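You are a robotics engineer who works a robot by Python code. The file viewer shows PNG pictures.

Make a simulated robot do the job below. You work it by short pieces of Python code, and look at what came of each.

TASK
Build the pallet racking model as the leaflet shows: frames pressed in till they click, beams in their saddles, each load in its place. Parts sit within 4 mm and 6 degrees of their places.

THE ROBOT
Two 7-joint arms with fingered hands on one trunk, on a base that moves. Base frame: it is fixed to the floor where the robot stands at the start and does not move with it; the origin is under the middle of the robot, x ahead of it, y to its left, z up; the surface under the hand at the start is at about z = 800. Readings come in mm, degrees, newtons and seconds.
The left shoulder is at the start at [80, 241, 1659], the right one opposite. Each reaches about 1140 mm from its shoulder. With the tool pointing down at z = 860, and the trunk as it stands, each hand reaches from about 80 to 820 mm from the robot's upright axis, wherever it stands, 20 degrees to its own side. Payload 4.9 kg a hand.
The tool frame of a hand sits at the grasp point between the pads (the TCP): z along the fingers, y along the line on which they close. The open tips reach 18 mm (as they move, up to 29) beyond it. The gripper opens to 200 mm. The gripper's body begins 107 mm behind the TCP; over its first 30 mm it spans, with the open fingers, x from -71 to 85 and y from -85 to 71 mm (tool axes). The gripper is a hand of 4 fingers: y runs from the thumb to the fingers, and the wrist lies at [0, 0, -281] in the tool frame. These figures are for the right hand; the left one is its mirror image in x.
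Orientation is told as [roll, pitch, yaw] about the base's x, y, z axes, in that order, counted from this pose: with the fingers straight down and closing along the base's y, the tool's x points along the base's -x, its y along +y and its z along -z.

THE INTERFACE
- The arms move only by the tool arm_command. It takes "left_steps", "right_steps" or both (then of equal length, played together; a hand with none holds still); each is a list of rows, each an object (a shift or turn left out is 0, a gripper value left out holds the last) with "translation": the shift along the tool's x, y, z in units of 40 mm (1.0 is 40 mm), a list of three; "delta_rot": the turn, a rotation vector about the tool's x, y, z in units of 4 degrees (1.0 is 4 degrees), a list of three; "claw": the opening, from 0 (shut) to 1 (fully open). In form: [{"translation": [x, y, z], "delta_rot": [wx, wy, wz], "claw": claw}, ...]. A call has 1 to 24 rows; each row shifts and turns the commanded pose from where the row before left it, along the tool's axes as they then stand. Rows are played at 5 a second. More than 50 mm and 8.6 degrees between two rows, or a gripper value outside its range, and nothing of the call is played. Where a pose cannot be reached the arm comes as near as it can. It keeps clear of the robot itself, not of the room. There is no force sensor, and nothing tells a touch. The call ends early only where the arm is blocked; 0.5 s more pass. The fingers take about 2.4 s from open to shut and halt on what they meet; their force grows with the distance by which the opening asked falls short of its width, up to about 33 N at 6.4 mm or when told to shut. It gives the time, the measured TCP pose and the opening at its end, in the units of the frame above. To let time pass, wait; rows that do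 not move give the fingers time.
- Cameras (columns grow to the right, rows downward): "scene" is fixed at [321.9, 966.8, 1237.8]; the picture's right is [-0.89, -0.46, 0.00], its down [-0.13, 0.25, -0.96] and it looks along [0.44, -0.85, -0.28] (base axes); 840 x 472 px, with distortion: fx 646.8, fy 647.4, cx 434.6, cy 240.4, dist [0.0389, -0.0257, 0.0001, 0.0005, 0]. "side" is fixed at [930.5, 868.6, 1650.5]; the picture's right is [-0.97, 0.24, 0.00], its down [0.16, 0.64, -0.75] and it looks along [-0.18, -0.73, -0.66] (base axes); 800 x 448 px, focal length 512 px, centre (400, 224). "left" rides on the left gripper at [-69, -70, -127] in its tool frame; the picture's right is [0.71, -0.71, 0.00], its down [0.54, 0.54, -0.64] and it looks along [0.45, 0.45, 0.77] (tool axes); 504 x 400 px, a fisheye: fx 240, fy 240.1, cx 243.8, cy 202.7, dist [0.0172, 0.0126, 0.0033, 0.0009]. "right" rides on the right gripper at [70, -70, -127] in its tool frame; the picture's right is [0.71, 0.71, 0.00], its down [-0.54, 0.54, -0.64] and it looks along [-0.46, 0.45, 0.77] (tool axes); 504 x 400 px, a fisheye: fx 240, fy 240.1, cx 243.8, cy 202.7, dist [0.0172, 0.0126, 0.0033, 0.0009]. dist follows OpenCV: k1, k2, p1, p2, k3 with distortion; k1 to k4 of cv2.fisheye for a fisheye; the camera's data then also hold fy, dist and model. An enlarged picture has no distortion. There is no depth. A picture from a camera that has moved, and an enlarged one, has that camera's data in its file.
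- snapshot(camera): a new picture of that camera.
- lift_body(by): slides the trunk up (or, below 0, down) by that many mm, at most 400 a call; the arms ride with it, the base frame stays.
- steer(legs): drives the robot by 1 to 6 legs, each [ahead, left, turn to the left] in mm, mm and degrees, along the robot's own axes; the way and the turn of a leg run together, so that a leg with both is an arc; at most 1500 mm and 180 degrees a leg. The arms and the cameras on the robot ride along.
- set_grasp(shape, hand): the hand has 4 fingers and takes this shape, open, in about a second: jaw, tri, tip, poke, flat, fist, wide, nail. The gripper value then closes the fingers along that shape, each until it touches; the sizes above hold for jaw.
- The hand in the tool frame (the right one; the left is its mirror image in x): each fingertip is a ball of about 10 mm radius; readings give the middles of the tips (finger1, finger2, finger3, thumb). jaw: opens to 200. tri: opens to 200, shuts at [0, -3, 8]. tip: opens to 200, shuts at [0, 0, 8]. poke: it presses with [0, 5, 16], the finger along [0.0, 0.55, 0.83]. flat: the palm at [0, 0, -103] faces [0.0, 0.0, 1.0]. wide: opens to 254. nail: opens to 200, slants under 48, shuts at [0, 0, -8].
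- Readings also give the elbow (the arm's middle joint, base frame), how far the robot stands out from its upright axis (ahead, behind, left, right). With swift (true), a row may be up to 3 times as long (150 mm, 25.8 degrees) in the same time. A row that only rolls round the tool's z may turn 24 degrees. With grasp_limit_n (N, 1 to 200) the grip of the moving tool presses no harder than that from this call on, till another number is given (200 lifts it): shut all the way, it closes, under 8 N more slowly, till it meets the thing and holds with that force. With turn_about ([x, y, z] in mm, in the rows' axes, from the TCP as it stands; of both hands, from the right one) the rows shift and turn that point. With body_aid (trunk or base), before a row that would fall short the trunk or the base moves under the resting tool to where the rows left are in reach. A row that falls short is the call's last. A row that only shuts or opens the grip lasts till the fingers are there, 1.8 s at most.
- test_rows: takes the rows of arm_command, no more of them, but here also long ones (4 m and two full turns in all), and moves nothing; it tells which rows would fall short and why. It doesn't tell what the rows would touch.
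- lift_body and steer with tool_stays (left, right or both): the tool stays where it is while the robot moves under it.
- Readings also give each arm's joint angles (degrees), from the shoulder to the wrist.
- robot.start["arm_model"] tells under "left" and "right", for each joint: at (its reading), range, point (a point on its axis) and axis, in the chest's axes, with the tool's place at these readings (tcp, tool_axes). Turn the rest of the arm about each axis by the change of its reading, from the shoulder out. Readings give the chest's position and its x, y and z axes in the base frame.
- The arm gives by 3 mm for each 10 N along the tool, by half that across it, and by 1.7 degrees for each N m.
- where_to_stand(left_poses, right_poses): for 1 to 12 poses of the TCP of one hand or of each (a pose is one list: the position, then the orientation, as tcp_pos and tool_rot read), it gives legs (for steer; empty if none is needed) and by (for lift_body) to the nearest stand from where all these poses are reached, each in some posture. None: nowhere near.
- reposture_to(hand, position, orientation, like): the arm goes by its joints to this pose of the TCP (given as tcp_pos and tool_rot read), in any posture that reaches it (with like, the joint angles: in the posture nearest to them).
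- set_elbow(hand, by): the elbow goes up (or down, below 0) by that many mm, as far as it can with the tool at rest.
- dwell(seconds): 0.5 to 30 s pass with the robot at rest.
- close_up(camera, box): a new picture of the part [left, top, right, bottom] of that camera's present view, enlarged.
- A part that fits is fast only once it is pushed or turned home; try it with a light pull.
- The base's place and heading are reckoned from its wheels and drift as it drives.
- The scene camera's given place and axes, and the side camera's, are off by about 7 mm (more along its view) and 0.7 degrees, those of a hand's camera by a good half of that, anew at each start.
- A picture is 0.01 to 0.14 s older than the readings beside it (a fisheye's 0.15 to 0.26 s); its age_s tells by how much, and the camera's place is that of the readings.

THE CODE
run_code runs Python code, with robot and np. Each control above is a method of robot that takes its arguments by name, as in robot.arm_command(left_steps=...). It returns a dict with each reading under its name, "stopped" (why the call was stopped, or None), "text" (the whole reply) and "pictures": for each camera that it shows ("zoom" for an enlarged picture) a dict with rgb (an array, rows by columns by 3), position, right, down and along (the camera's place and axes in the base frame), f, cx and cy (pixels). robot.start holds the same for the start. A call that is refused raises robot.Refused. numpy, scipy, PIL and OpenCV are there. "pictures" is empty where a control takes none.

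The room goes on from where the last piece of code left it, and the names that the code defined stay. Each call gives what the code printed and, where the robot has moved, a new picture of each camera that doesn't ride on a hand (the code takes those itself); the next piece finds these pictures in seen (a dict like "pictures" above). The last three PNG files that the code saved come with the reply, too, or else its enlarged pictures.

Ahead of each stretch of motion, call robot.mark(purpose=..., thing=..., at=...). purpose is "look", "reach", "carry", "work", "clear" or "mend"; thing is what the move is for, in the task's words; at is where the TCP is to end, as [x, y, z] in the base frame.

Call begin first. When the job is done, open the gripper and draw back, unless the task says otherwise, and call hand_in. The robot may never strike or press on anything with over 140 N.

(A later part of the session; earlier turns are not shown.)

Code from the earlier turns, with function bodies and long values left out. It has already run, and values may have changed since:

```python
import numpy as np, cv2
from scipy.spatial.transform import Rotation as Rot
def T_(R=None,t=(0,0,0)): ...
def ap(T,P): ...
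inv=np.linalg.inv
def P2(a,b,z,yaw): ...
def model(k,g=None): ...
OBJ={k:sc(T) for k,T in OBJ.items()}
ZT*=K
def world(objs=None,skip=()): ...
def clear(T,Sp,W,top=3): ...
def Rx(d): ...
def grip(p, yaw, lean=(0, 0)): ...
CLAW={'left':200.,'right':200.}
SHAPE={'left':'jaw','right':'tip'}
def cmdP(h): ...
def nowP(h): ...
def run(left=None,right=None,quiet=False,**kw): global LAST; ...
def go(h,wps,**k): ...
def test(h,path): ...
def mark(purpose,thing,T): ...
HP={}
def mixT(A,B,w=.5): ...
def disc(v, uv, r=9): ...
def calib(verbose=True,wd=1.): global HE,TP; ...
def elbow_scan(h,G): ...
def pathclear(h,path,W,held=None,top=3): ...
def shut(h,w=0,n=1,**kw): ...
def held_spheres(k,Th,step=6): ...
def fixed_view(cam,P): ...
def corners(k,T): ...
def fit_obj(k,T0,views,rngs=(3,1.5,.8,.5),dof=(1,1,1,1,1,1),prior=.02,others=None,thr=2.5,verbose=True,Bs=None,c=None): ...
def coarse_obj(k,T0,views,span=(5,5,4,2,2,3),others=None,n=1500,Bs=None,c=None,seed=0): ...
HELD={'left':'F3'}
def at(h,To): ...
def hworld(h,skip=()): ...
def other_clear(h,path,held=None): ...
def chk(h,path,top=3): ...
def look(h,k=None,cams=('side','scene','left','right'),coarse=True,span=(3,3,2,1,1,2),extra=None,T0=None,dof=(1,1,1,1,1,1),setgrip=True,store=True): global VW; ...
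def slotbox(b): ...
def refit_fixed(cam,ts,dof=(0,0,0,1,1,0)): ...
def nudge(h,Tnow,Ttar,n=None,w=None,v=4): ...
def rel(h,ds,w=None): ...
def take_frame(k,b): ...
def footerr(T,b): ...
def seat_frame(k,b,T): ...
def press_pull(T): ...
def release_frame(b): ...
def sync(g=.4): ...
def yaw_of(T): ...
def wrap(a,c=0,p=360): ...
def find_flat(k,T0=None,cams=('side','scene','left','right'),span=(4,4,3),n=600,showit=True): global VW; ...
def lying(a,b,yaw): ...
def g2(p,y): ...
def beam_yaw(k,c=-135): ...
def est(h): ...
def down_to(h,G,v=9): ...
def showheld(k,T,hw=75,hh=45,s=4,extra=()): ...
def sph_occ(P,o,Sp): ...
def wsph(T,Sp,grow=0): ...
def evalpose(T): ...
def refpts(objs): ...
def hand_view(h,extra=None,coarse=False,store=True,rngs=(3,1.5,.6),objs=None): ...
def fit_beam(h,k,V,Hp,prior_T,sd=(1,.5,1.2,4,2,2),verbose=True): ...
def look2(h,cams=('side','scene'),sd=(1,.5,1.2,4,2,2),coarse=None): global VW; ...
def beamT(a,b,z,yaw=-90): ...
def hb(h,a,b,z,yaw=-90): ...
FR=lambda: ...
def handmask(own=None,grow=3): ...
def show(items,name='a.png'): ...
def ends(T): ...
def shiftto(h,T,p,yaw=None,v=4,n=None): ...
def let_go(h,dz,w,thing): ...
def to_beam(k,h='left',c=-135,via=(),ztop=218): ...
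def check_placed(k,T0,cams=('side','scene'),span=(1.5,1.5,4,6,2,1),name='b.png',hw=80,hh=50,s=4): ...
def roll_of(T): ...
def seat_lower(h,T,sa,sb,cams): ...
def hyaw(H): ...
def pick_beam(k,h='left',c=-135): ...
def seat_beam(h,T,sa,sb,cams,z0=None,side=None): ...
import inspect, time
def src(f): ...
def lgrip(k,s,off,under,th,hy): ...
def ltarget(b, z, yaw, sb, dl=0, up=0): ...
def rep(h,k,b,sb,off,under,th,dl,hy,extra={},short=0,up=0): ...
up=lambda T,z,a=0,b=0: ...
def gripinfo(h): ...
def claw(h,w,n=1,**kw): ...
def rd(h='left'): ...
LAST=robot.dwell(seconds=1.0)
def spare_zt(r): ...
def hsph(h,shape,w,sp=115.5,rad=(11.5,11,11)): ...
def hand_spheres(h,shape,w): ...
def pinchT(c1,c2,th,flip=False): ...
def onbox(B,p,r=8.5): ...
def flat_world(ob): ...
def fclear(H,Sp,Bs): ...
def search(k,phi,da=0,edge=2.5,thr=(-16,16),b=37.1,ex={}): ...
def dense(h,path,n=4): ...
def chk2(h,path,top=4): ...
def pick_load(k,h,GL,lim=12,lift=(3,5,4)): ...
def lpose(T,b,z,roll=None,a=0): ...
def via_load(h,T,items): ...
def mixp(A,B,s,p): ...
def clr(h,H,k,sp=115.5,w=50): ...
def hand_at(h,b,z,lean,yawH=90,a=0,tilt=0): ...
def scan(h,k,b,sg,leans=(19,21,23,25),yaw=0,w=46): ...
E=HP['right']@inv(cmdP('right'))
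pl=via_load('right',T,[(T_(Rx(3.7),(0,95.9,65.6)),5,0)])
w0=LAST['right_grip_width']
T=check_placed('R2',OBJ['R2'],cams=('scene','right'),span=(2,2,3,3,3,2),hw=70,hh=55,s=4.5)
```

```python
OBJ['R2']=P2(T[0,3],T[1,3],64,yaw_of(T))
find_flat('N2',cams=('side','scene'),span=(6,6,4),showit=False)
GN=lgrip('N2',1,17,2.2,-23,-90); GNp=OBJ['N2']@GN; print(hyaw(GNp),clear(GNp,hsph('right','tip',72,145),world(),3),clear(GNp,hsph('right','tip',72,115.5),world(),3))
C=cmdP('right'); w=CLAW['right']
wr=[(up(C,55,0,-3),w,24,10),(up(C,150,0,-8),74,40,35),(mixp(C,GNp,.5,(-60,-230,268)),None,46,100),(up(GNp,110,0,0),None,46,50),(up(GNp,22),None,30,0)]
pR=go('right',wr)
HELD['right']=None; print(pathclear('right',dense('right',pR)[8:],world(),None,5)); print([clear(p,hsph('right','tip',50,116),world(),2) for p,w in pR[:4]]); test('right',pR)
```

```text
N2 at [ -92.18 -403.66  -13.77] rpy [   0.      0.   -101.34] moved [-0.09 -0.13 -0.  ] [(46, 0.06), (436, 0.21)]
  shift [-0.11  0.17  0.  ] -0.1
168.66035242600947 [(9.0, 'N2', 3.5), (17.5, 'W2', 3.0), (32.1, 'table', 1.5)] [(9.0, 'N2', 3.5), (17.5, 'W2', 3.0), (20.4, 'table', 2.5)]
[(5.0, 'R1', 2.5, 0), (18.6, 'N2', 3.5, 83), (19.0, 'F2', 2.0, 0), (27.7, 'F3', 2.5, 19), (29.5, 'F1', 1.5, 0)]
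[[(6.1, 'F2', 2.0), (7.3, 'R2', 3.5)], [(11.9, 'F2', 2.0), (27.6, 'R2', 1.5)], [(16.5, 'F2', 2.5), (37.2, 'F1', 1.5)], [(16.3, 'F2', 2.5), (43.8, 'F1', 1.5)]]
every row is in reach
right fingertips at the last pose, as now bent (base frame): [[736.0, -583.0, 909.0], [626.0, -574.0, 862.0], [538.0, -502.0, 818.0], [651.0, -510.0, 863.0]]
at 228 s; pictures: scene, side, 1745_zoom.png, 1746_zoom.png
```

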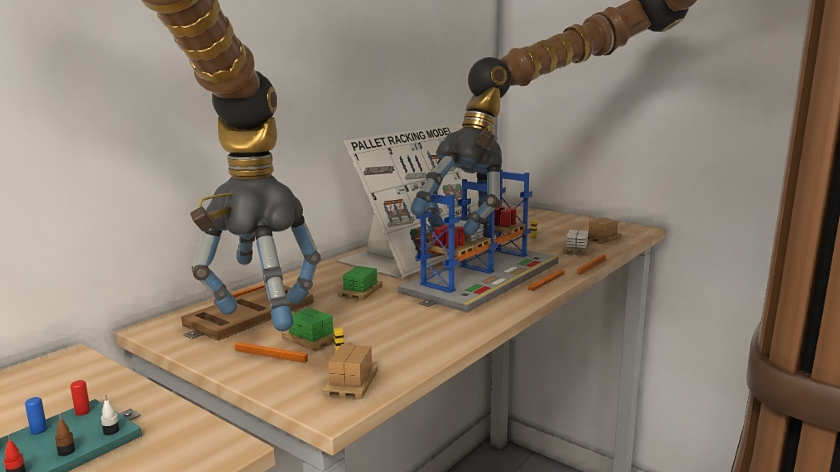

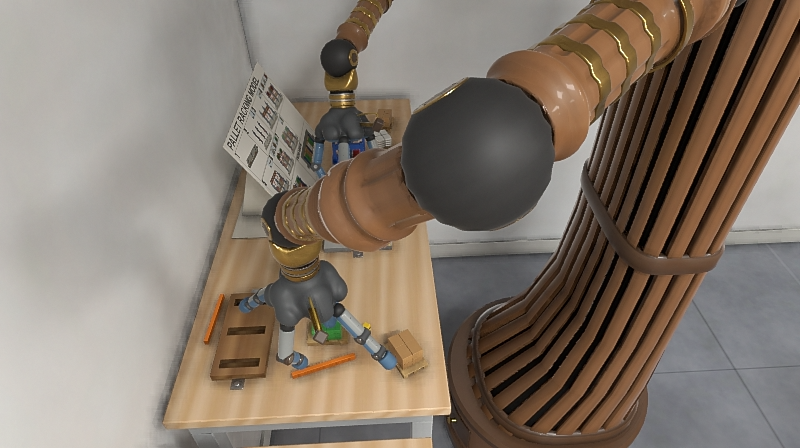

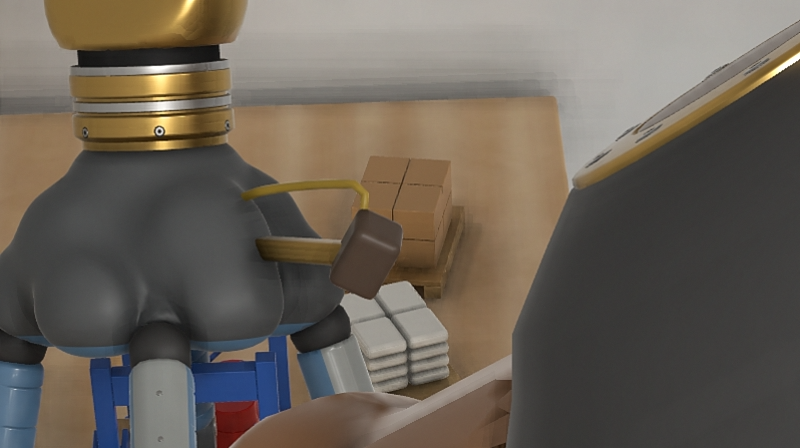

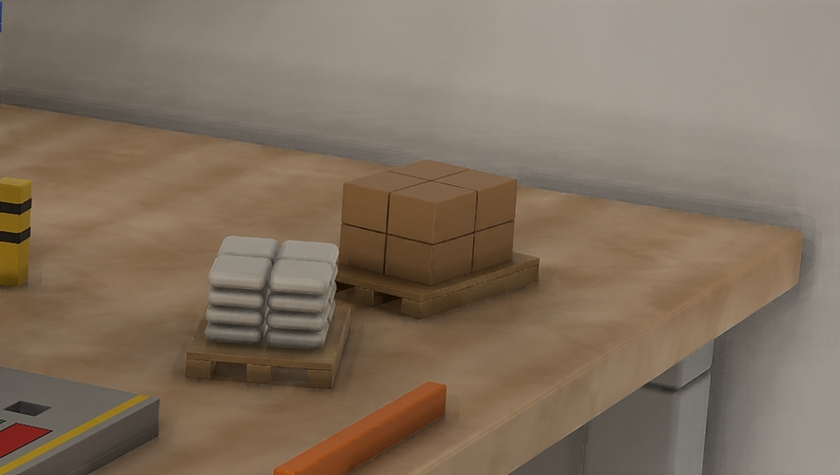

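```python
wr[0]=(up(C,70,0,-3),w,28,10); pR=go('right',wr)
mark('reach','brown load',GNp); run(right=pR,grasp_limit_n=200); time.sleep(1); sync(); rd('right')
T=find_flat('N2',cams=('side','scene','right'))
print(HP['right'][:3,3]-nowP('right')[:3,3], est('right')[:3,3]-cmdP('right')[:3,3])
```

```text
t 234.1 rows 23
right tcp [-110.89 -399.25   55.8 ] rpy [  0.02  22.92 168.79] err [ 1.02  0.46 -0.89] [ 0.03 -0.08 -0.12] w 73.4 q [104.0, 77.0, -132.0, 114.0, 37.0, -42.0, 138.0] elbow [-549. -482.  548.]
t 234.1 w 73.4 gap 73.7 z 7.4 spare 145.8 -145.8
N2 at [ -90.73 -400.87  -13.77] rpy [   0.      0.   -101.24] moved [-1.55 -0.13  0.02] [(4, 0.66), (275, 0.27), (149, 0.18)]
  shift [1.45 2.8  0.  ] 0.1
Traceback (most recent call last):
  File "code133", line 4, in <module>
    print(HP['right'][:3,3]-nowP('right')[:3,3], est('right')[:3,3]-cmdP('right')[:3,3])
          ~~^^^^^^^^^
KeyError: 'right'
at 234 s; pictures: scene, side, a.png
```

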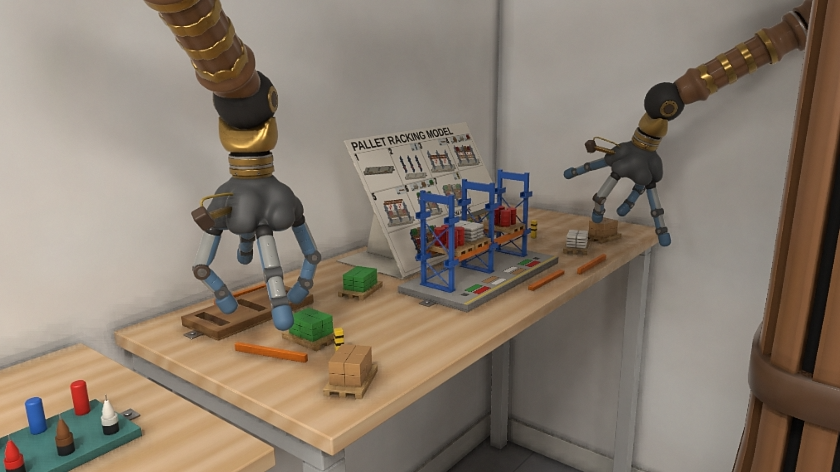

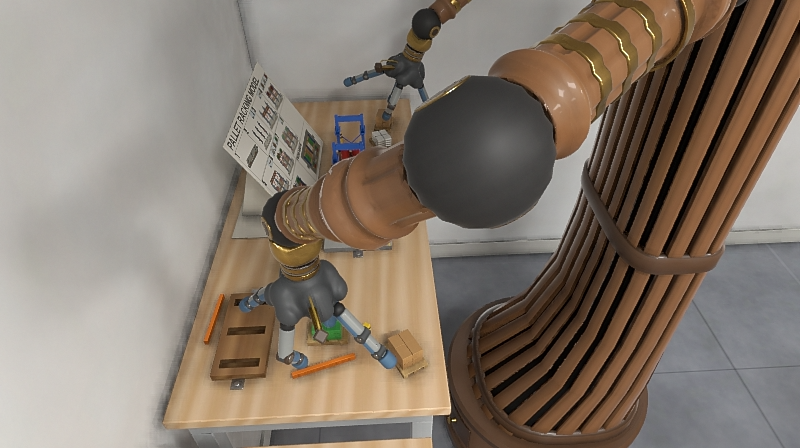

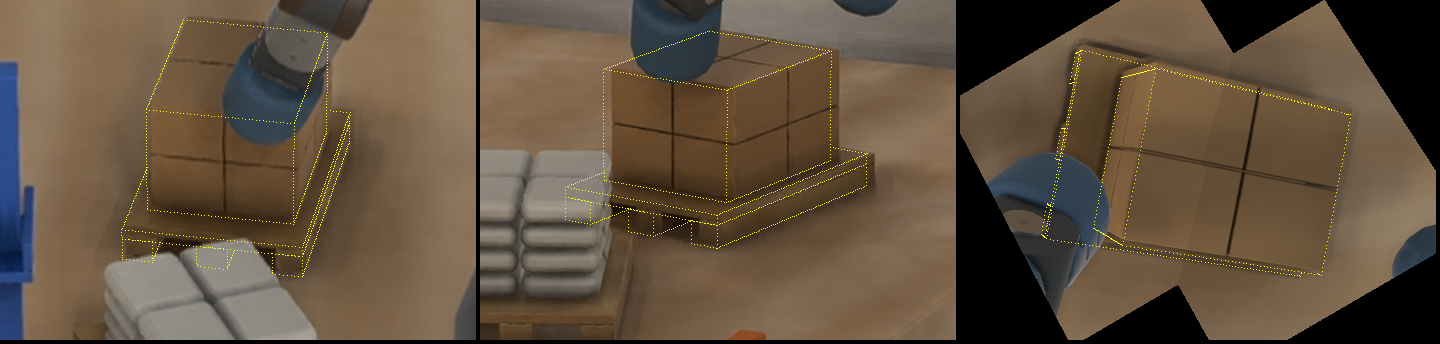

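```python
T0=P2(-92.15,-403.7,ZT,-101.3); OBJ['N2']=T0
for c in('scene','right'):
    V=[VW[c][:2]+(1,)]; Tc=coarse_obj('N2',T0,V,(3,3,0,0,0,2),n=500); Tc=fit_obj('N2',Tc,V,rngs=(1,.7,.5),dof=(1,1,0,0,0,1))
    if c=='right': Tr=Tc
show([(VW[c][0],ap(T0,[0,0,20]),60,50,4.5,[(Tr if c=='right' else T0,model('N2'))]) for c in VW])
print(est('right')[:3,3]-cmdP('right')[:3,3]); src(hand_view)
```

```text
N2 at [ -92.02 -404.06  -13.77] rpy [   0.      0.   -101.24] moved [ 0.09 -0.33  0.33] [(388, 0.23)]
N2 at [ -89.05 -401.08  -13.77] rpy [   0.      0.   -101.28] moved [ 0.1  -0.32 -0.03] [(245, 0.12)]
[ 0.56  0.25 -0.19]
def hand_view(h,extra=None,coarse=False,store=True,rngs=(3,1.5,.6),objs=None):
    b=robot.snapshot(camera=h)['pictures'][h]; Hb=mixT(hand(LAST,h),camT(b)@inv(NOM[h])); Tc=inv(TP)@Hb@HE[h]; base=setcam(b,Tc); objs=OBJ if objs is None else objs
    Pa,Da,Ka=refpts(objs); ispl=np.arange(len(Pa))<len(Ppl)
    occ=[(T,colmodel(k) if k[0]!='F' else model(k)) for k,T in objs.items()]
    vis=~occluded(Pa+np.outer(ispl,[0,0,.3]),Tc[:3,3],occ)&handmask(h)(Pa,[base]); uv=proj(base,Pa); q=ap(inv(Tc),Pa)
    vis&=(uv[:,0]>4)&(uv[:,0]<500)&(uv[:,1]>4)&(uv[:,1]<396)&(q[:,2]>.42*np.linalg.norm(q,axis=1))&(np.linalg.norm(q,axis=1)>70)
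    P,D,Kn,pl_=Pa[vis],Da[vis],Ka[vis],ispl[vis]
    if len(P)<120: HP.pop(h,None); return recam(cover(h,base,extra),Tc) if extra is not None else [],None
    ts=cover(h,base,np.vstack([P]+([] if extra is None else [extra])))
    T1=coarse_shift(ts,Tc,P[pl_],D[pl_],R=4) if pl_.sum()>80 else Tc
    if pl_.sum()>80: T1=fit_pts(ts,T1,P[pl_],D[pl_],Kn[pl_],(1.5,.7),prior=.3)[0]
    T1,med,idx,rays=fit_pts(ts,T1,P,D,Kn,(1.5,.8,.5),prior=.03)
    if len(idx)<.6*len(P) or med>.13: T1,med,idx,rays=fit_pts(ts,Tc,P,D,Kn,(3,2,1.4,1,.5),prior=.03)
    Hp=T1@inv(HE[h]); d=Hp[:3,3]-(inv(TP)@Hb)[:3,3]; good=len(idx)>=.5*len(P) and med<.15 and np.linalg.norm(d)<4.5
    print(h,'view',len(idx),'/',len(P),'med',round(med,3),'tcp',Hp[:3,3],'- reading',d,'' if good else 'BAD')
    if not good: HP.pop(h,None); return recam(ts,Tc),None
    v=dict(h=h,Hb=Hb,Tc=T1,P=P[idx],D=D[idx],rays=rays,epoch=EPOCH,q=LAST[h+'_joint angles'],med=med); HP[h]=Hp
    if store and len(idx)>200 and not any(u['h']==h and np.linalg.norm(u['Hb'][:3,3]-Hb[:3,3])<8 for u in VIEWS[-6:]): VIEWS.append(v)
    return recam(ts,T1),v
at 234 s; pictures: a.png
```

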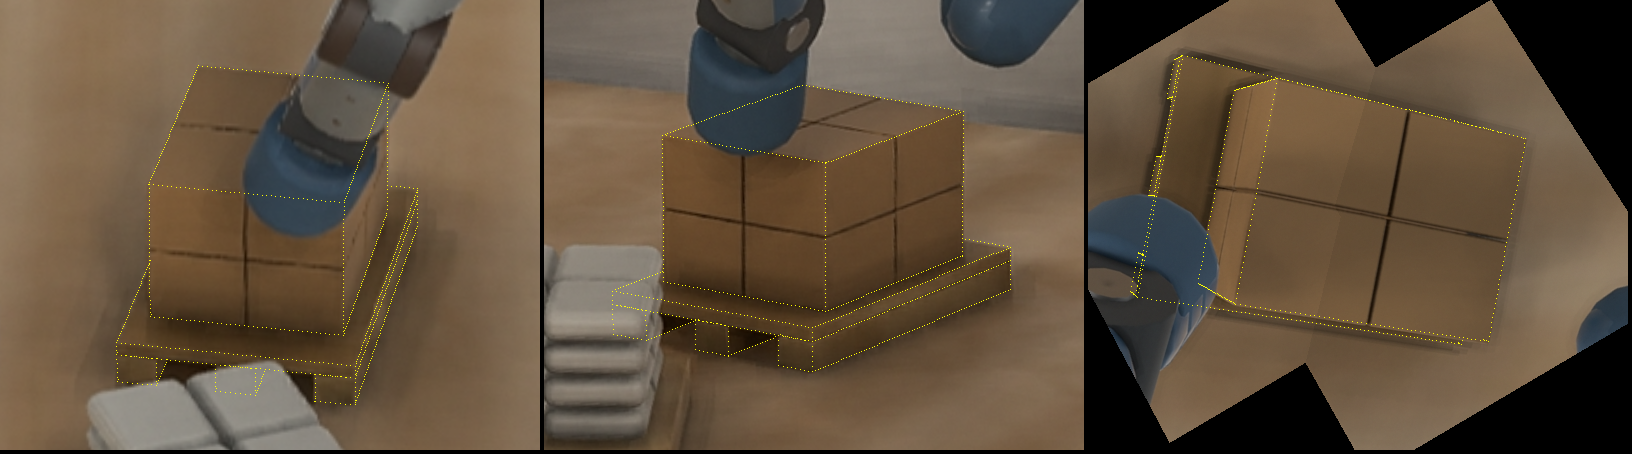

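```python
V=[VW['right'][:2]+(1,)]; Tr2=fit_obj('N2',Tr,V,rngs=(1,.7,.5),dof=(1,1,1,0,0,1))
Tm=Tr.copy(); Tm[:3,3]=.5*(Tr[:3,3]+Tr2[:3,3]); Tm[:2,3]=.85*Tm[:2,3]+.15*T0[:2,3]; print(Tm[:3,3])
```

```text
N2 at [ -89.15 -400.73  -12.69] rpy [   0.      0.   -101.32] moved [-0.1   0.35  1.08 -0.05] [(246, 0.09)]
[ -89.55 -401.32  -13.23]
at 234 s; pictures: none, as the robot has not moved
```

```python
OBJ['N2']=Tm
pick_load('N2','right',GN,lim=10)
mark('carry','brown load',at('right',P2(0,-37.1,64,0)))
run(right=rel('right',[(0,0,3),(0,0,6),(0,0,5)])); rd('right'); time.sleep(1)
T=look2('right',cams=(),sd=(1.5,1.5,1.5,4,1.5,1.5),coarse=(2,3,2,5,1,1)); gripinfo('right'); showheld('N2',T,hw=70,hh=55,s=4)
C=cmdP('right'); Hh=hand_at('right',-50,228,-24,-90)
wps=[(mixp(C,Hh,.18,C[:3,3]+(4,4,75)),None,38,40),(mixp(C,Hh,.7,(-40,-270,285)),None,46,90),(Hh,None,46,40),(hand_at('right',-48,150,-24,-90),None,32,10),(hand_at('right',-47.5,115,-24,-90),None,20,0)]
pl=go('right',wps); chk2('right',pl,7); test('right',pl)
```

```text
t 236.8 w 53.0 gap 51.6 z 8.0 spare 133.8 -134.0
t 237.8 rows 3
right tcp [-110.5  -397.55   48.2 ] rpy [  0.02  22.92 168.79] err [-0.64  0.09 -1.22] [ 0.01 -0.12 -0.11] w 53.0 q [104.0, 76.0, -133.0, 113.0, 36.0, -42.0, 138.0] elbow [-548. -485.  539.]
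t 237.8 w 53.0 gap 50.9 z 8.2 spare 116.4 -115.6
N2 at [ -89.08 -400.36    0.52] rpy [   1.36    0.15 -101.71] vs prior [-0.08  0.22 -0.35  1.41  0.15 -0.32] [('right', 308, 0.14)]
tips in load frame [[36.2, -16.4, 41.4], [-34.7, -17.1, 41.1]] hand rpy [  0.17  21.59 -89.48]
right 20 rows [(6.8, 'held-F2', 18.25), (7.9, 'held-R1', 19.75), (16.1, 'held-table', 0.0), (22.0, 'table', 2.5, 0.0), (26.2, 'F3', 2.5, 18.75), (27.2, 'held-W2', 0.0), (35.2, 'F2', 0.5, 19.75)] other hand 362.4
every row is in reach
right fingertips at the last pose, as now bent (base frame): [[828.0, -132.0, 1018.0], [843.0, -242.0, 969.0], [788.0, -340.0, 923.0], [774.0, -229.0, 969.0]]
at 238 s; pictures: scene, side, a.png
```

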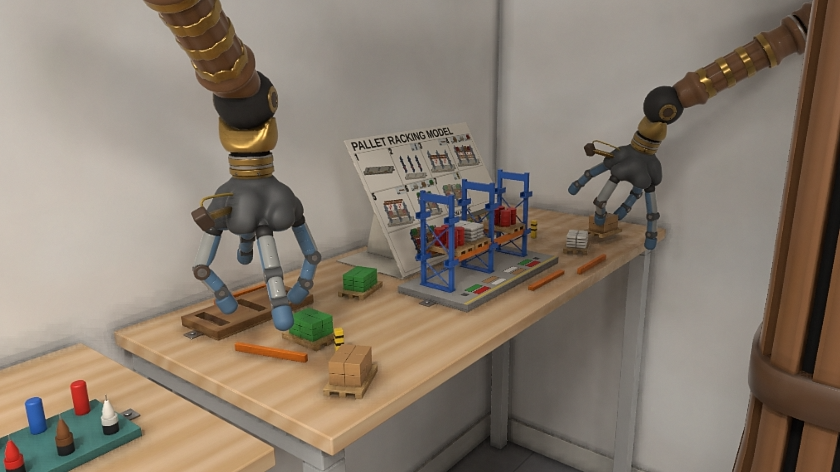

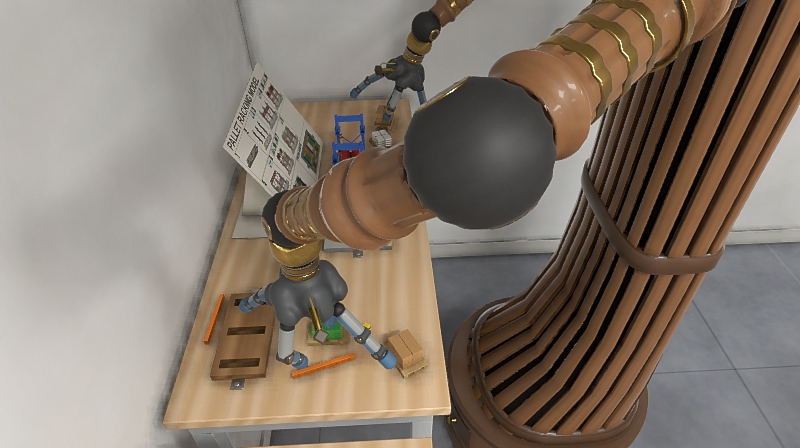

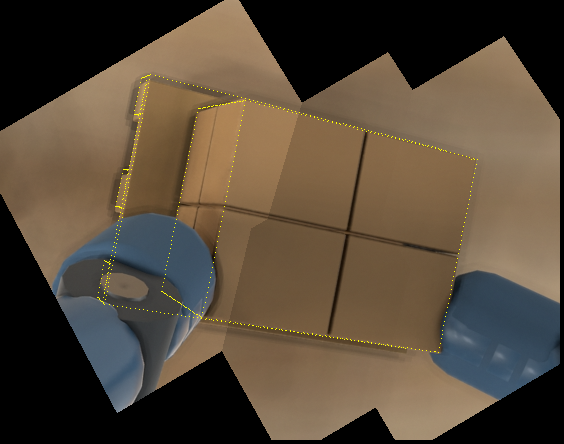

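```python
wps[-2]=(hand_at('right',-50,150,-24,-90),None,32,10); wps[-1]=(hand_at('right',-49,115,-24,-90),None,20,0)
pl=go('right',wps); run(right=pl); time.sleep(1); sync(); rd('right')
T=look2('right',cams=('scene',),sd=(2,2,2,5,2,2),coarse=(2,3,3,6,2,2)); gripinfo('right'); showheld('N2',T,hw=70,hh=55,s=4.5)
scan('right','N2',-36.5,-1,w=51)
```

```text
t 242.2 rows 20
right tcp [  0.7  -71.23 163.41] rpy [ -0.09  24.28 -90.01] err [-0.48 -0.45  0.39] [0.08 0.28 0.01] w 53.0 q [61.0, 92.0, -127.0, 113.0, 99.0, -37.0, 39.0] elbow [-227. -439.  666.]
t 242.2 w 53.0 gap 50.9 z 8.2 spare 116.4 -115.6
right view 1250 / 1307 med 0.099 tcp [  2.45 -72.48 165.96] - reading [ 1.24 -1.59  1.62] 
N2 at [  1.79 -52.85 114.59] rpy [-0.11  0.09 -0.91] vs prior [ 0.07 -0.53 -0.26  0.17  0.07  0.38] [('right', 183, 0.13), (None, 411, 0.12)]
tips in load frame [[35.8, -15.7, 43.8], [-35.1, -17.0, 43.9]] hand rpy [ -0.14  24.47 -89.09]
19 -5.5 [(-1.3, 'F3', 2.0), (17.9, 'F2', 0.0), (18.9, 'R1', 3.5)]
21 -3.5 [(1.2, 'F3', 2.0), (15.4, 'F2', 0.0), (17.2, 'R1', 3.5)]
23 -1.5 [(3.8, 'F3', 2.0), (13.0, 'F2', 0.0), (15.6, 'R1', 3.5)]
25 0.5 [(6.8, 'F3', 2.0), (11.1, 'F2', 0.0), (14.1, 'R1', 3.5)]
at 242 s; pictures: scene, side, a.png
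```

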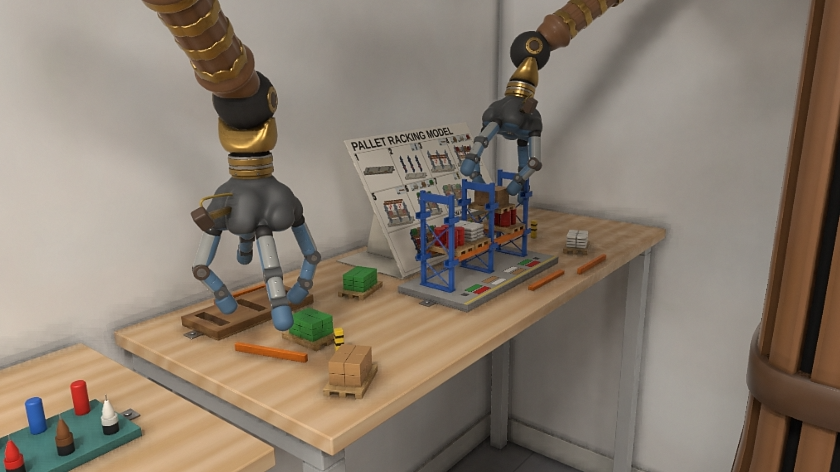

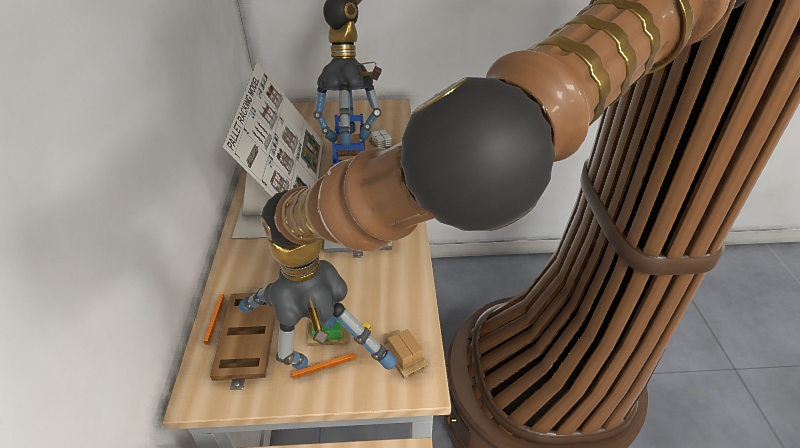

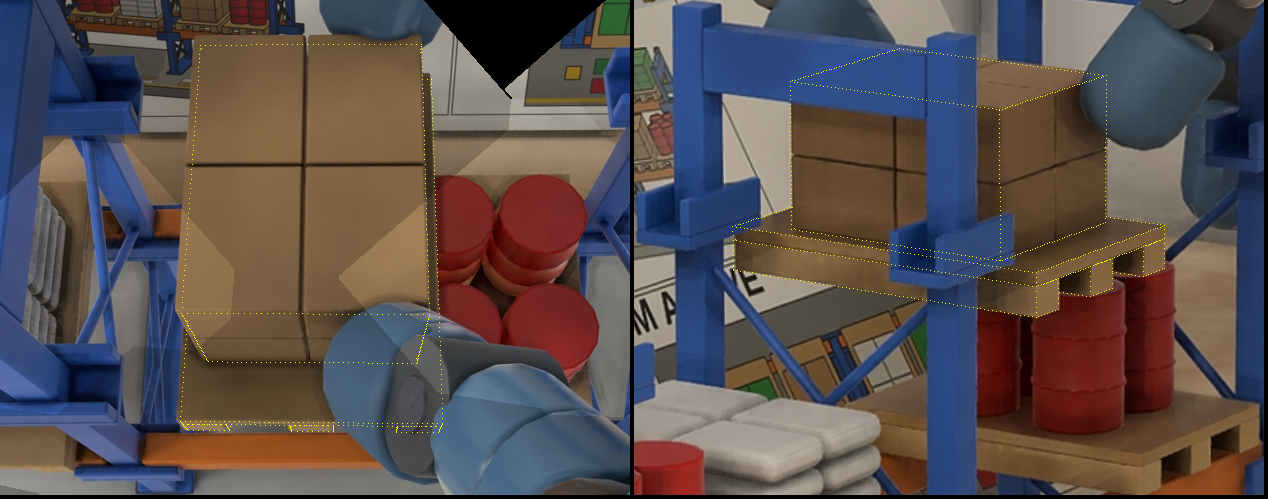

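```python
pl=via_load('right',T,[(P2(0,-41.5,111,0),10,4),(P2(0,-40.5,86,0),14,4),(P2(0,-37.3,76,0),8,0)])
E=HP['right']@inv(cmdP('right')); chk2('right',[(E@p,w) for p,w in pl],5)
run(right=pl); time.sleep(1)
T=look2('right',cams=('scene',),sd=(1.5,1.5,2,3,1.5,1.5),coarse=(1.5,1.5,2.5,3,1,1)); gripinfo('right'); showheld('N2',T,hw=70,hh=55,s=4.5); print(clr('right',HP['right'],'N2',w=51))
```

```text
right 5 rows [(4.1, 'held-F2', 3.5), (5.3, 'held-R1', 1.25), (9.1, 'F3', 2.0, 4.75), (12.6, 'held-B5', 4.75), (13.1, 'held-B6', 4.75)] other hand 345.7
t 244.1 rows 5
right tcp [ -0.56 -55.91 124.5 ] rpy [ -0.09  24.18 -89.61] err [-0.16 -0.54 -0.42] [-0.06 -0.04  0.51] w 53.0 q [58.0, 89.0, -130.0, 110.0, 95.0, -35.0, 41.0] elbow [-210. -423.  637.]
right view 1132 / 1186 med 0.097 tcp [  1.04 -56.93 123.43] - reading [ 1.45 -1.38 -0.1 ] 
N2 at [ -0.25 -36.93  75.26] rpy [-0.2  -0.18 -0.3 ] vs prior [-0.03 -0.01  0.04 -0.11 -0.32 -0.03] [('right', 273, 0.11), (None, 300, 0.13)]
tips in load frame [[36.4, -16.3, 40.4], [-34.5, -17.3, 40.8]] hand rpy [ -0.42  24.46 -89.4 ]
[(8.2, 'F3', 2.0), (16.2, 'R1', 3.5), (16.8, 'F2', 0.0)]
at 244 s; pictures: scene, side, a.png
```

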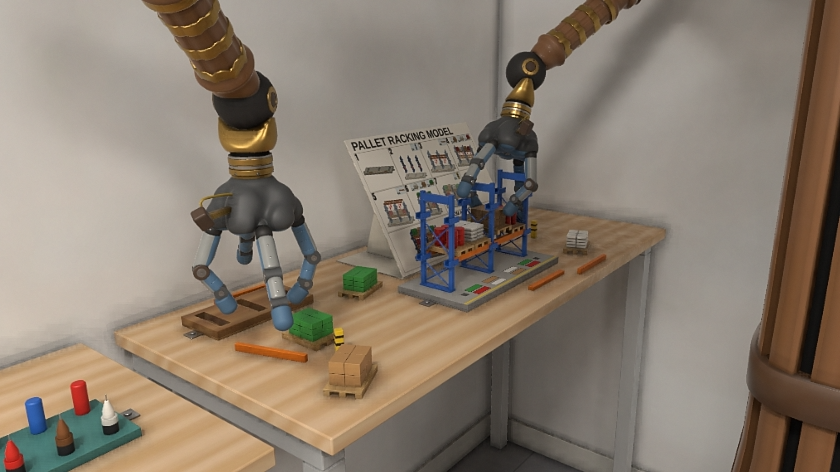

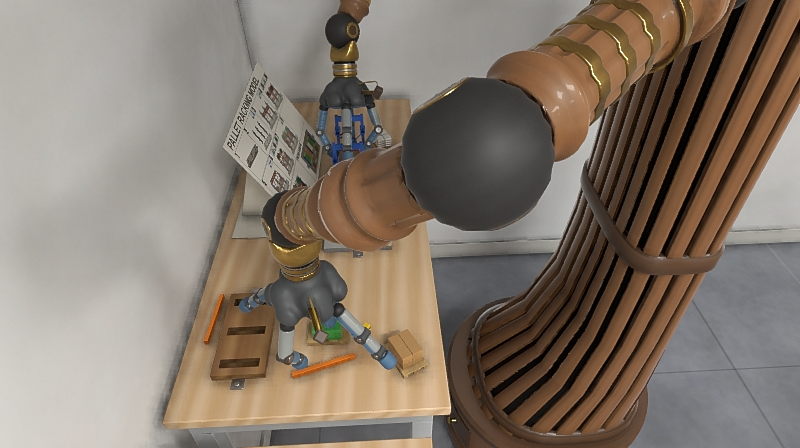

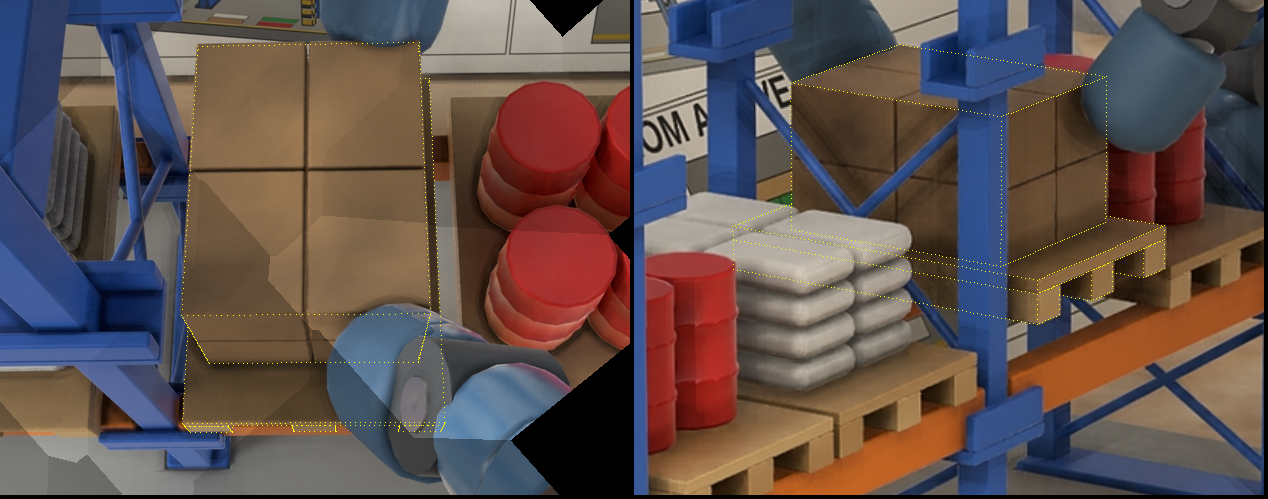

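```python
pl=via_load('right',T,[(P2(0,-37.0,63.9,0),5,0)]); run(right=pl,quiet=True)
mark('clear','brown load',up(cmdP('right'),140))
claw('right',68); HELD['right']=None; rd('right'); time.sleep(1)
T=check_placed('N2',P2(0,-37.1,64,0),cams=('scene','right'),span=(3,3,1,1,1,3),hw=70,hh=55,s=4.5)
```

```text
t 246.6 cmd 68 w 68.1 gap 66.1 z 8.2 spare 142.5 -11.0
t 246.6 w 68.1 gap 66.1 z 8.2 spare 140.6 -144.4
right view 1007 / 1050 med 0.107 tcp [  1.08 -57.39 111.16] - reading [ 0.86 -1.67 -1.43] 
N2 at [ -0.59 -36.92  64.42] rpy [ 0.11 -0.31  0.52] moved [-0.08  0.04 -0.06  0.11 -0.06  0.16] [(258, 0.12), (226, 0.08)]
at 247 s; pictures: scene, side, b.png
```

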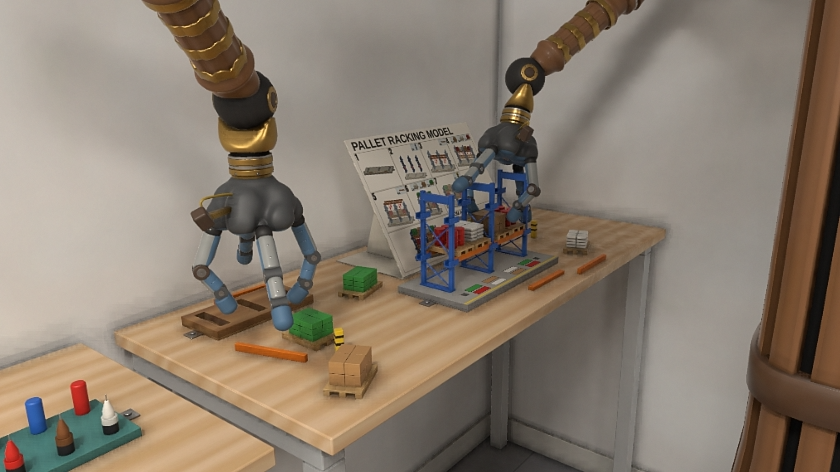

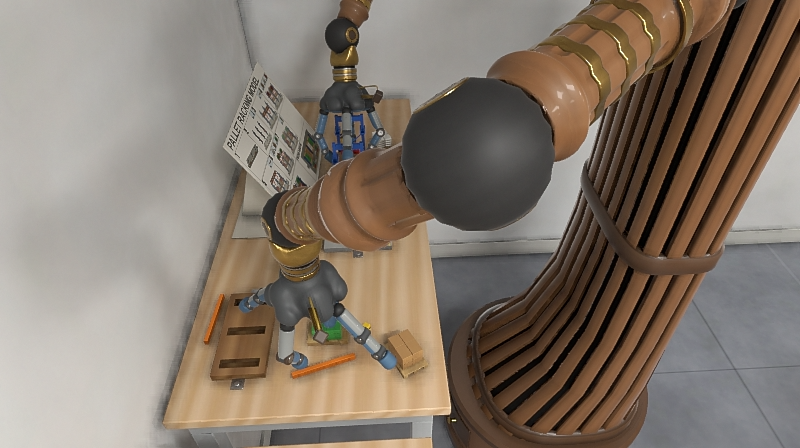

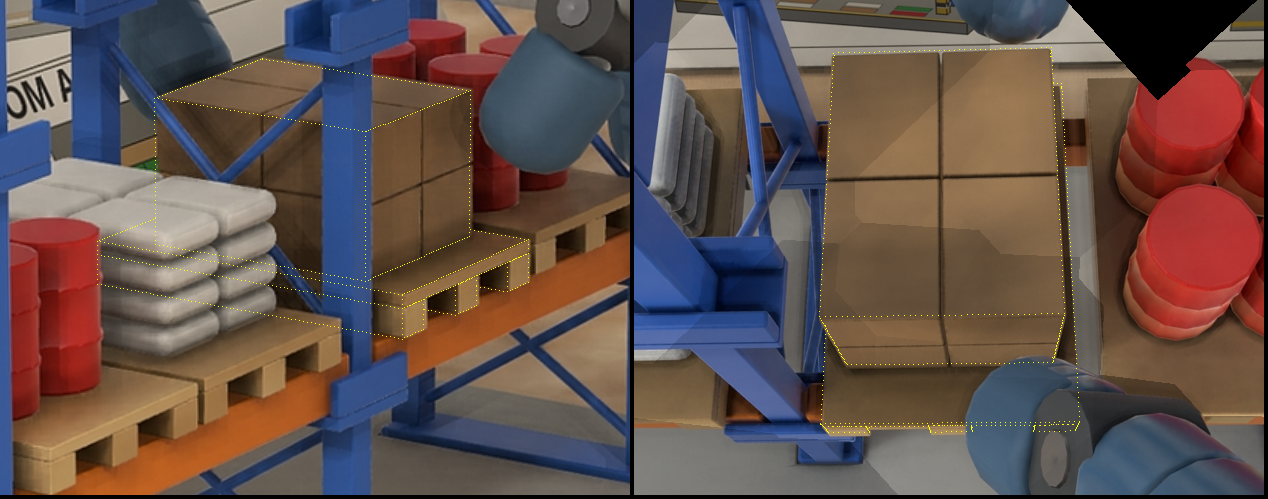

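```python
OBJ['N2']=P2(T[0,3],T[1,3],64,yaw_of(T))
for k in('R1','W1'): OBJ[k][2,3]=64
p8=OBJ['B8'][:3,3]; y8=wrap(yaw_of(OBJ['B8'])+45,-45,180); H8=grip((p8[0],p8[1],75),y8); print(y8)
C=cmdP('right')
wr=[(up(C,14,0,-2),None,12,5),(up(C,150,0,-16),None,40,40),(mixp(C,H8,.7,(-150,-170,240)),None,46,70),(H8,None,36,0)]
pR=go('right',wr); chk2('right',pR,5); test('right',pR); print(clear(H8,hsph('right','jaw',200),world(),3))
p2=OBJ['B2'][:3,3]; u=OBJ['B2'][:3,0]*np.sign(OBJ['B2'][0,0])
for d in(0,4,7,10):
    for w in(38,30,26):
        G=grip(np.r_[p2[:2]+d*u[:2],ZT+10],beam_yaw('B2',150)); print(d,w,clear(G,hsph('left','jaw',w),world(skip=('table',)),3))
```

```text
-45.47949246006144
right 15 rows [(6.6, 'N2', 3.5, 0.0), (6.7, 'F3', 2.0, 0.0), (20.0, 'R1', 3.5, 0.0), (24.1, 'F2', 0.0, 0.0), (61.5, 'W2', 2.5, 14.75)] other hand 331.3
every row is in reach
right fingertips at the last pose, as now bent (base frame): [[546.0, -212.0, 904.0], [660.0, -305.0, 887.0], [705.0, -449.0, 908.0], [589.0, -353.0, 887.0]]
[(34.8, 'R1', 1.5), (37.2, 'F3', 1.5), (39.0, 'B5', 1.5)]
0 38 [(-4.8, 'G2', 1.0), (7.2, 'B2', 2.5), (36.5, 'P1', 1.0)]
0 30 [(-2.0, 'G2', 1.0), (4.4, 'B2', 2.5), (38.0, 'P1', 1.0)]
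0 26 [(-0.5, 'G2', 1.0), (3.0, 'B2', 2.5), (38.9, 'P1', 1.0)]
4 38 [(-3.8, 'G2', 1.0), (7.2, 'B2', 2.5), (40.1, 'P1', 1.0)]
4 30 [(-0.9, 'G2', 1.0), (4.4, 'B2', 2.5), (41.7, 'P1', 1.0)]
4 26 [(0.5, 'G2', 1.0), (3.0, 'B2', 2.5), (42.6, 'P1', 1.0)]
7 38 [(-3.0, 'G2', 1.0), (7.2, 'B2', 2.5), (42.8, 'P1', 1.0)]
7 30 [(-0.0, 'G2', 1.0), (4.4, 'B2', 2.5), (44.5, 'P1', 1.0)]
7 26 [(1.3, 'G2', 1.0), (3.0, 'B2', 2.5), (45.4, 'P1', 1.0)]
10 38 [(-2.1, 'G2', 1.0), (7.2, 'B2', 2.5), (44.5, 'holder', 0.0)]
10 30 [(0.7, 'G2', 1.0), (4.4, 'B2', 0.5), (47.3, 'P1', 1.0)]
10 26 [(2.1, 'G2', 1.0), (3.0, 'B2', 2.5), (48.2, 'P1', 1.0)]
at 247 s; pictures: scene, side
```

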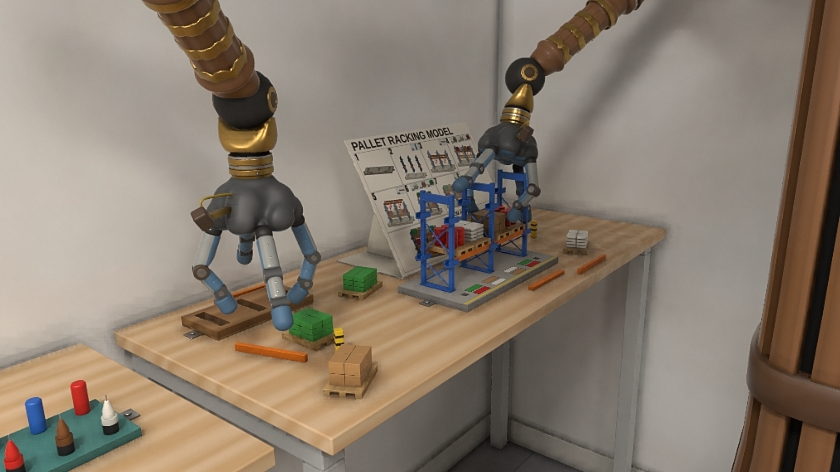

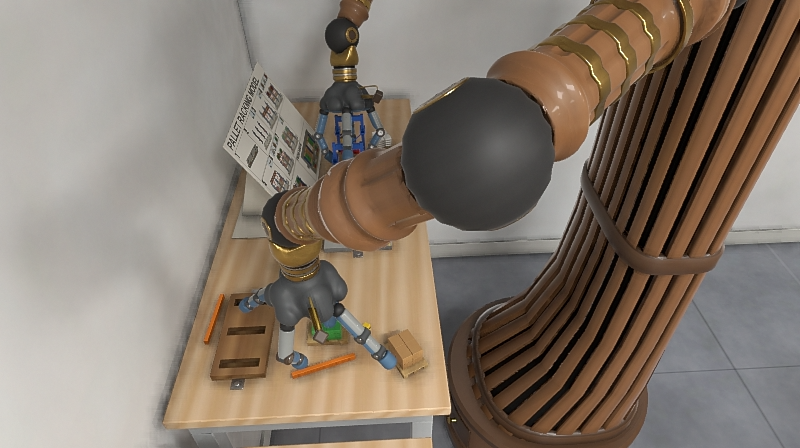

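```python
def bgrip(k,yawH,d=0,tilt=0,z=10):
    p=OBJ[k][:3,3]; u=OBJ[k][:3,0].copy(); u*=np.sign(u[np.argmax(np.abs(u[:2]))])
    G=grip(np.r_[p[:2]+d*u[:2],ZT+z],yawH); c=ap(G,[0,0,8]); return T_(t=c)@T_(Rot.from_rotvec(u*np.radians(tilt)).as_matrix())@T_(t=-c)@G
for tilt in(-4,-6,-8):
    for d in(5,9):
        for w in(34,30): print(tilt,d,w,clear(bgrip('B2',beam_yaw('B2',150),d,tilt,10.5),hsph('left','jaw',w),world(),3))
mark('reach','beam',grip((p8[0],p8[1],ZT+10),y8)); run(right=pR); sync()
LAST=robot.set_grasp(shape='jaw',hand='right'); SHAPE['right']='jaw'; CLAW['right']=200
time.sleep(1); T=find_flat('B8',cams=('side','scene','right'))
```

```text
-4 5 34 [(0.2, 'table', 3.5), (1.3, 'G2', 1.0), (5.7, 'B2', 0.5)]
-4 5 30 [(0.3, 'table', 2.5), (2.6, 'G2', 1.0), (4.3, 'B2', 0.5)]
-4 9 34 [(0.2, 'table', 3.5), (2.3, 'G2', 1.0), (5.7, 'B2', 0.5)]
-4 9 30 [(0.3, 'table', 2.5), (3.7, 'G2', 1.0), (4.3, 'B2', 0.5)]
-6 5 34 [(-0.5, 'table', 3.5), (2.6, 'G2', 1.0), (5.7, 'B2', 2.5)]
-6 5 30 [(-0.4, 'table', 2.5), (4.1, 'G2', 1.0), (4.3, 'B2', 2.5)]
-6 9 34 [(-0.5, 'table', 3.5), (3.8, 'G2', 1.0), (5.7, 'B2', 2.5)]
-6 9 30 [(-0.4, 'table', 2.5), (4.3, 'B2', 2.5), (5.3, 'G2', 1.0)]
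-8 5 34 [(-1.2, 'table', 2.5), (4.1, 'G2', 1.0), (5.7, 'B2', 2.5)]
-8 5 30 [(-1.0, 'table', 3.5), (4.3, 'B2', 2.5), (5.5, 'G2', 1.0)]
-8 9 34 [(-1.2, 'table', 2.5), (5.2, 'G2', 1.0), (5.7, 'B2', 2.5)]
-8 9 30 [(-1.0, 'table', 3.5), (4.3, 'B2', 2.5), (6.7, 'G2', 1.0)]
t 250.1 rows 15
right tcp [-162.23 -192.47   82.82] rpy [  0.09   0.08 -45.41] err [-0.5  -0.3  -0.18] [-0.09  0.08 -0.07] w 67.8 q [76.0, 85.0, -138.0, 127.0, 52.0, -58.0, 20.0] elbow [-340. -482.  606.]
right view 905 / 959 med 0.103 tcp [-159.74 -191.89   81.81] - reading [ 2.49  0.12 -0.98] 
B8 at [-162.14 -190.86  -13.77] rpy [  0.    0.  -90.6] moved [-0.06 -0.02 -0.17] [(202, 0.18), (193, 0.07)]
  shift [-0.42  1.32  0.  ] -0.12
at 251 s; pictures: scene, side, a.png
```

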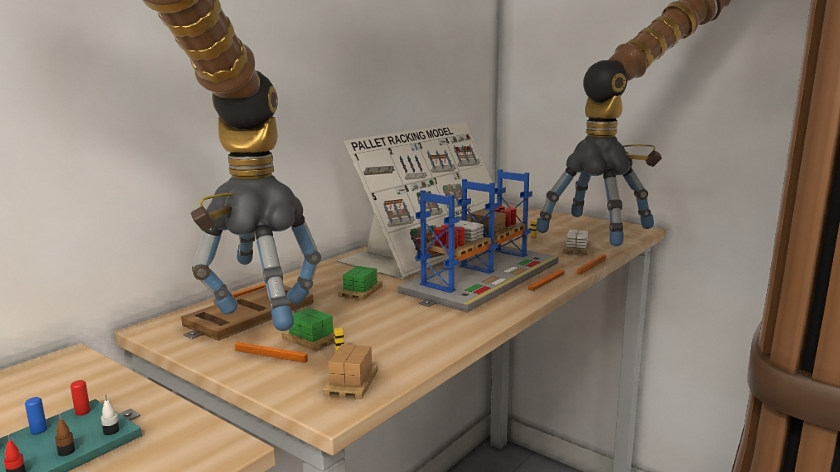

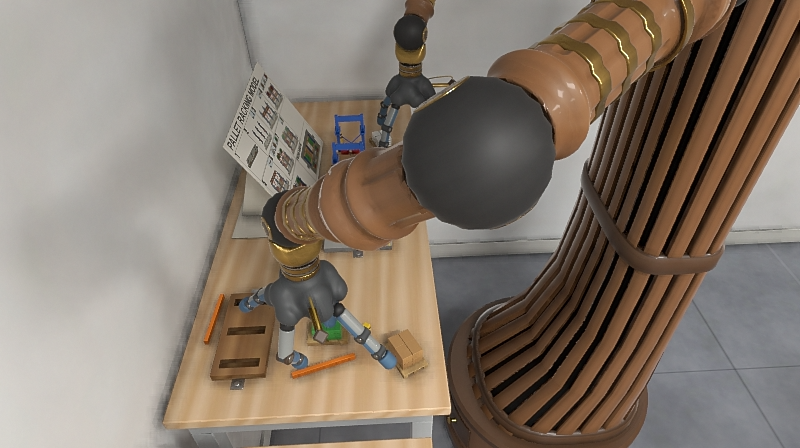

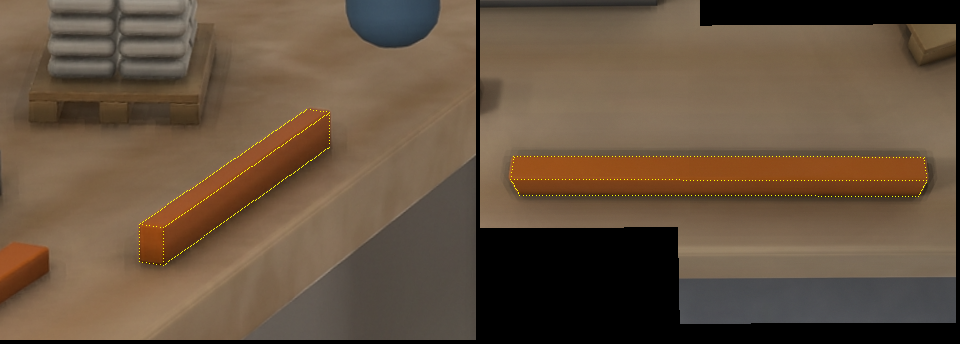

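```python
p8=OBJ['B8'][:3,3]; y8=wrap(yaw_of(OBJ['B8'])+45,-45,180); E=est('right')@inv(cmdP('right')); Ei=inv(E)
C=cmdP('right'); H1=Ei@grip((p8[0],p8[1],18),y8)
n=10; pl=[(mixT(C,H1,s**1.5),200-162*s) for s in np.linspace(0,1,n+1)[1:]]
chk2('right',pl); run(right=pl,grasp_limit_n=200); time.sleep(1); rd('right')
T=find_flat('B8',cams=('scene','right')); print(est('right')[:3,3]-cmdP('right')[:3,3])
```

```text
right 10 rows [(17.1, 'B8', 1.5, 9.75), (23.2, 'table', 1.5, 9.75), (30.4, 'W2', 2.5, 4.75), (36.4, 'R1', 1.5, 0.0)] other hand 523.4
t 253.6 rows 10
right tcp [-162.59 -192.67   24.92] rpy [  0.09   0.18 -45.41] err [ 0.62 -1.61 -1.52] [-0.12  0.2  -0.2 ] w 52.3 q [76.0, 79.0, -140.0, 122.0, 48.0, -57.0, 19.0] elbow [-346. -475.  556.]
t 253.6 w 52.3 gap 54.2 z 8.2 spare 33.6 -32.7
right view 749 / 812 med 0.101 tcp [-160.77 -190.91   24.79] - reading [ 2.07  0.95 -0.16] 
B8 at [-162.24 -190.54  -13.77] rpy [  0.     0.   -90.65] moved [-0.05  1.34  0.1 ] [(120, 0.17), (49, 0.03)]
  shift [-0.09  0.32  0.  ] -0.06
[ 1.34 -0.19 -1.3 ]
at 254 s; pictures: scene, side, a.png
```

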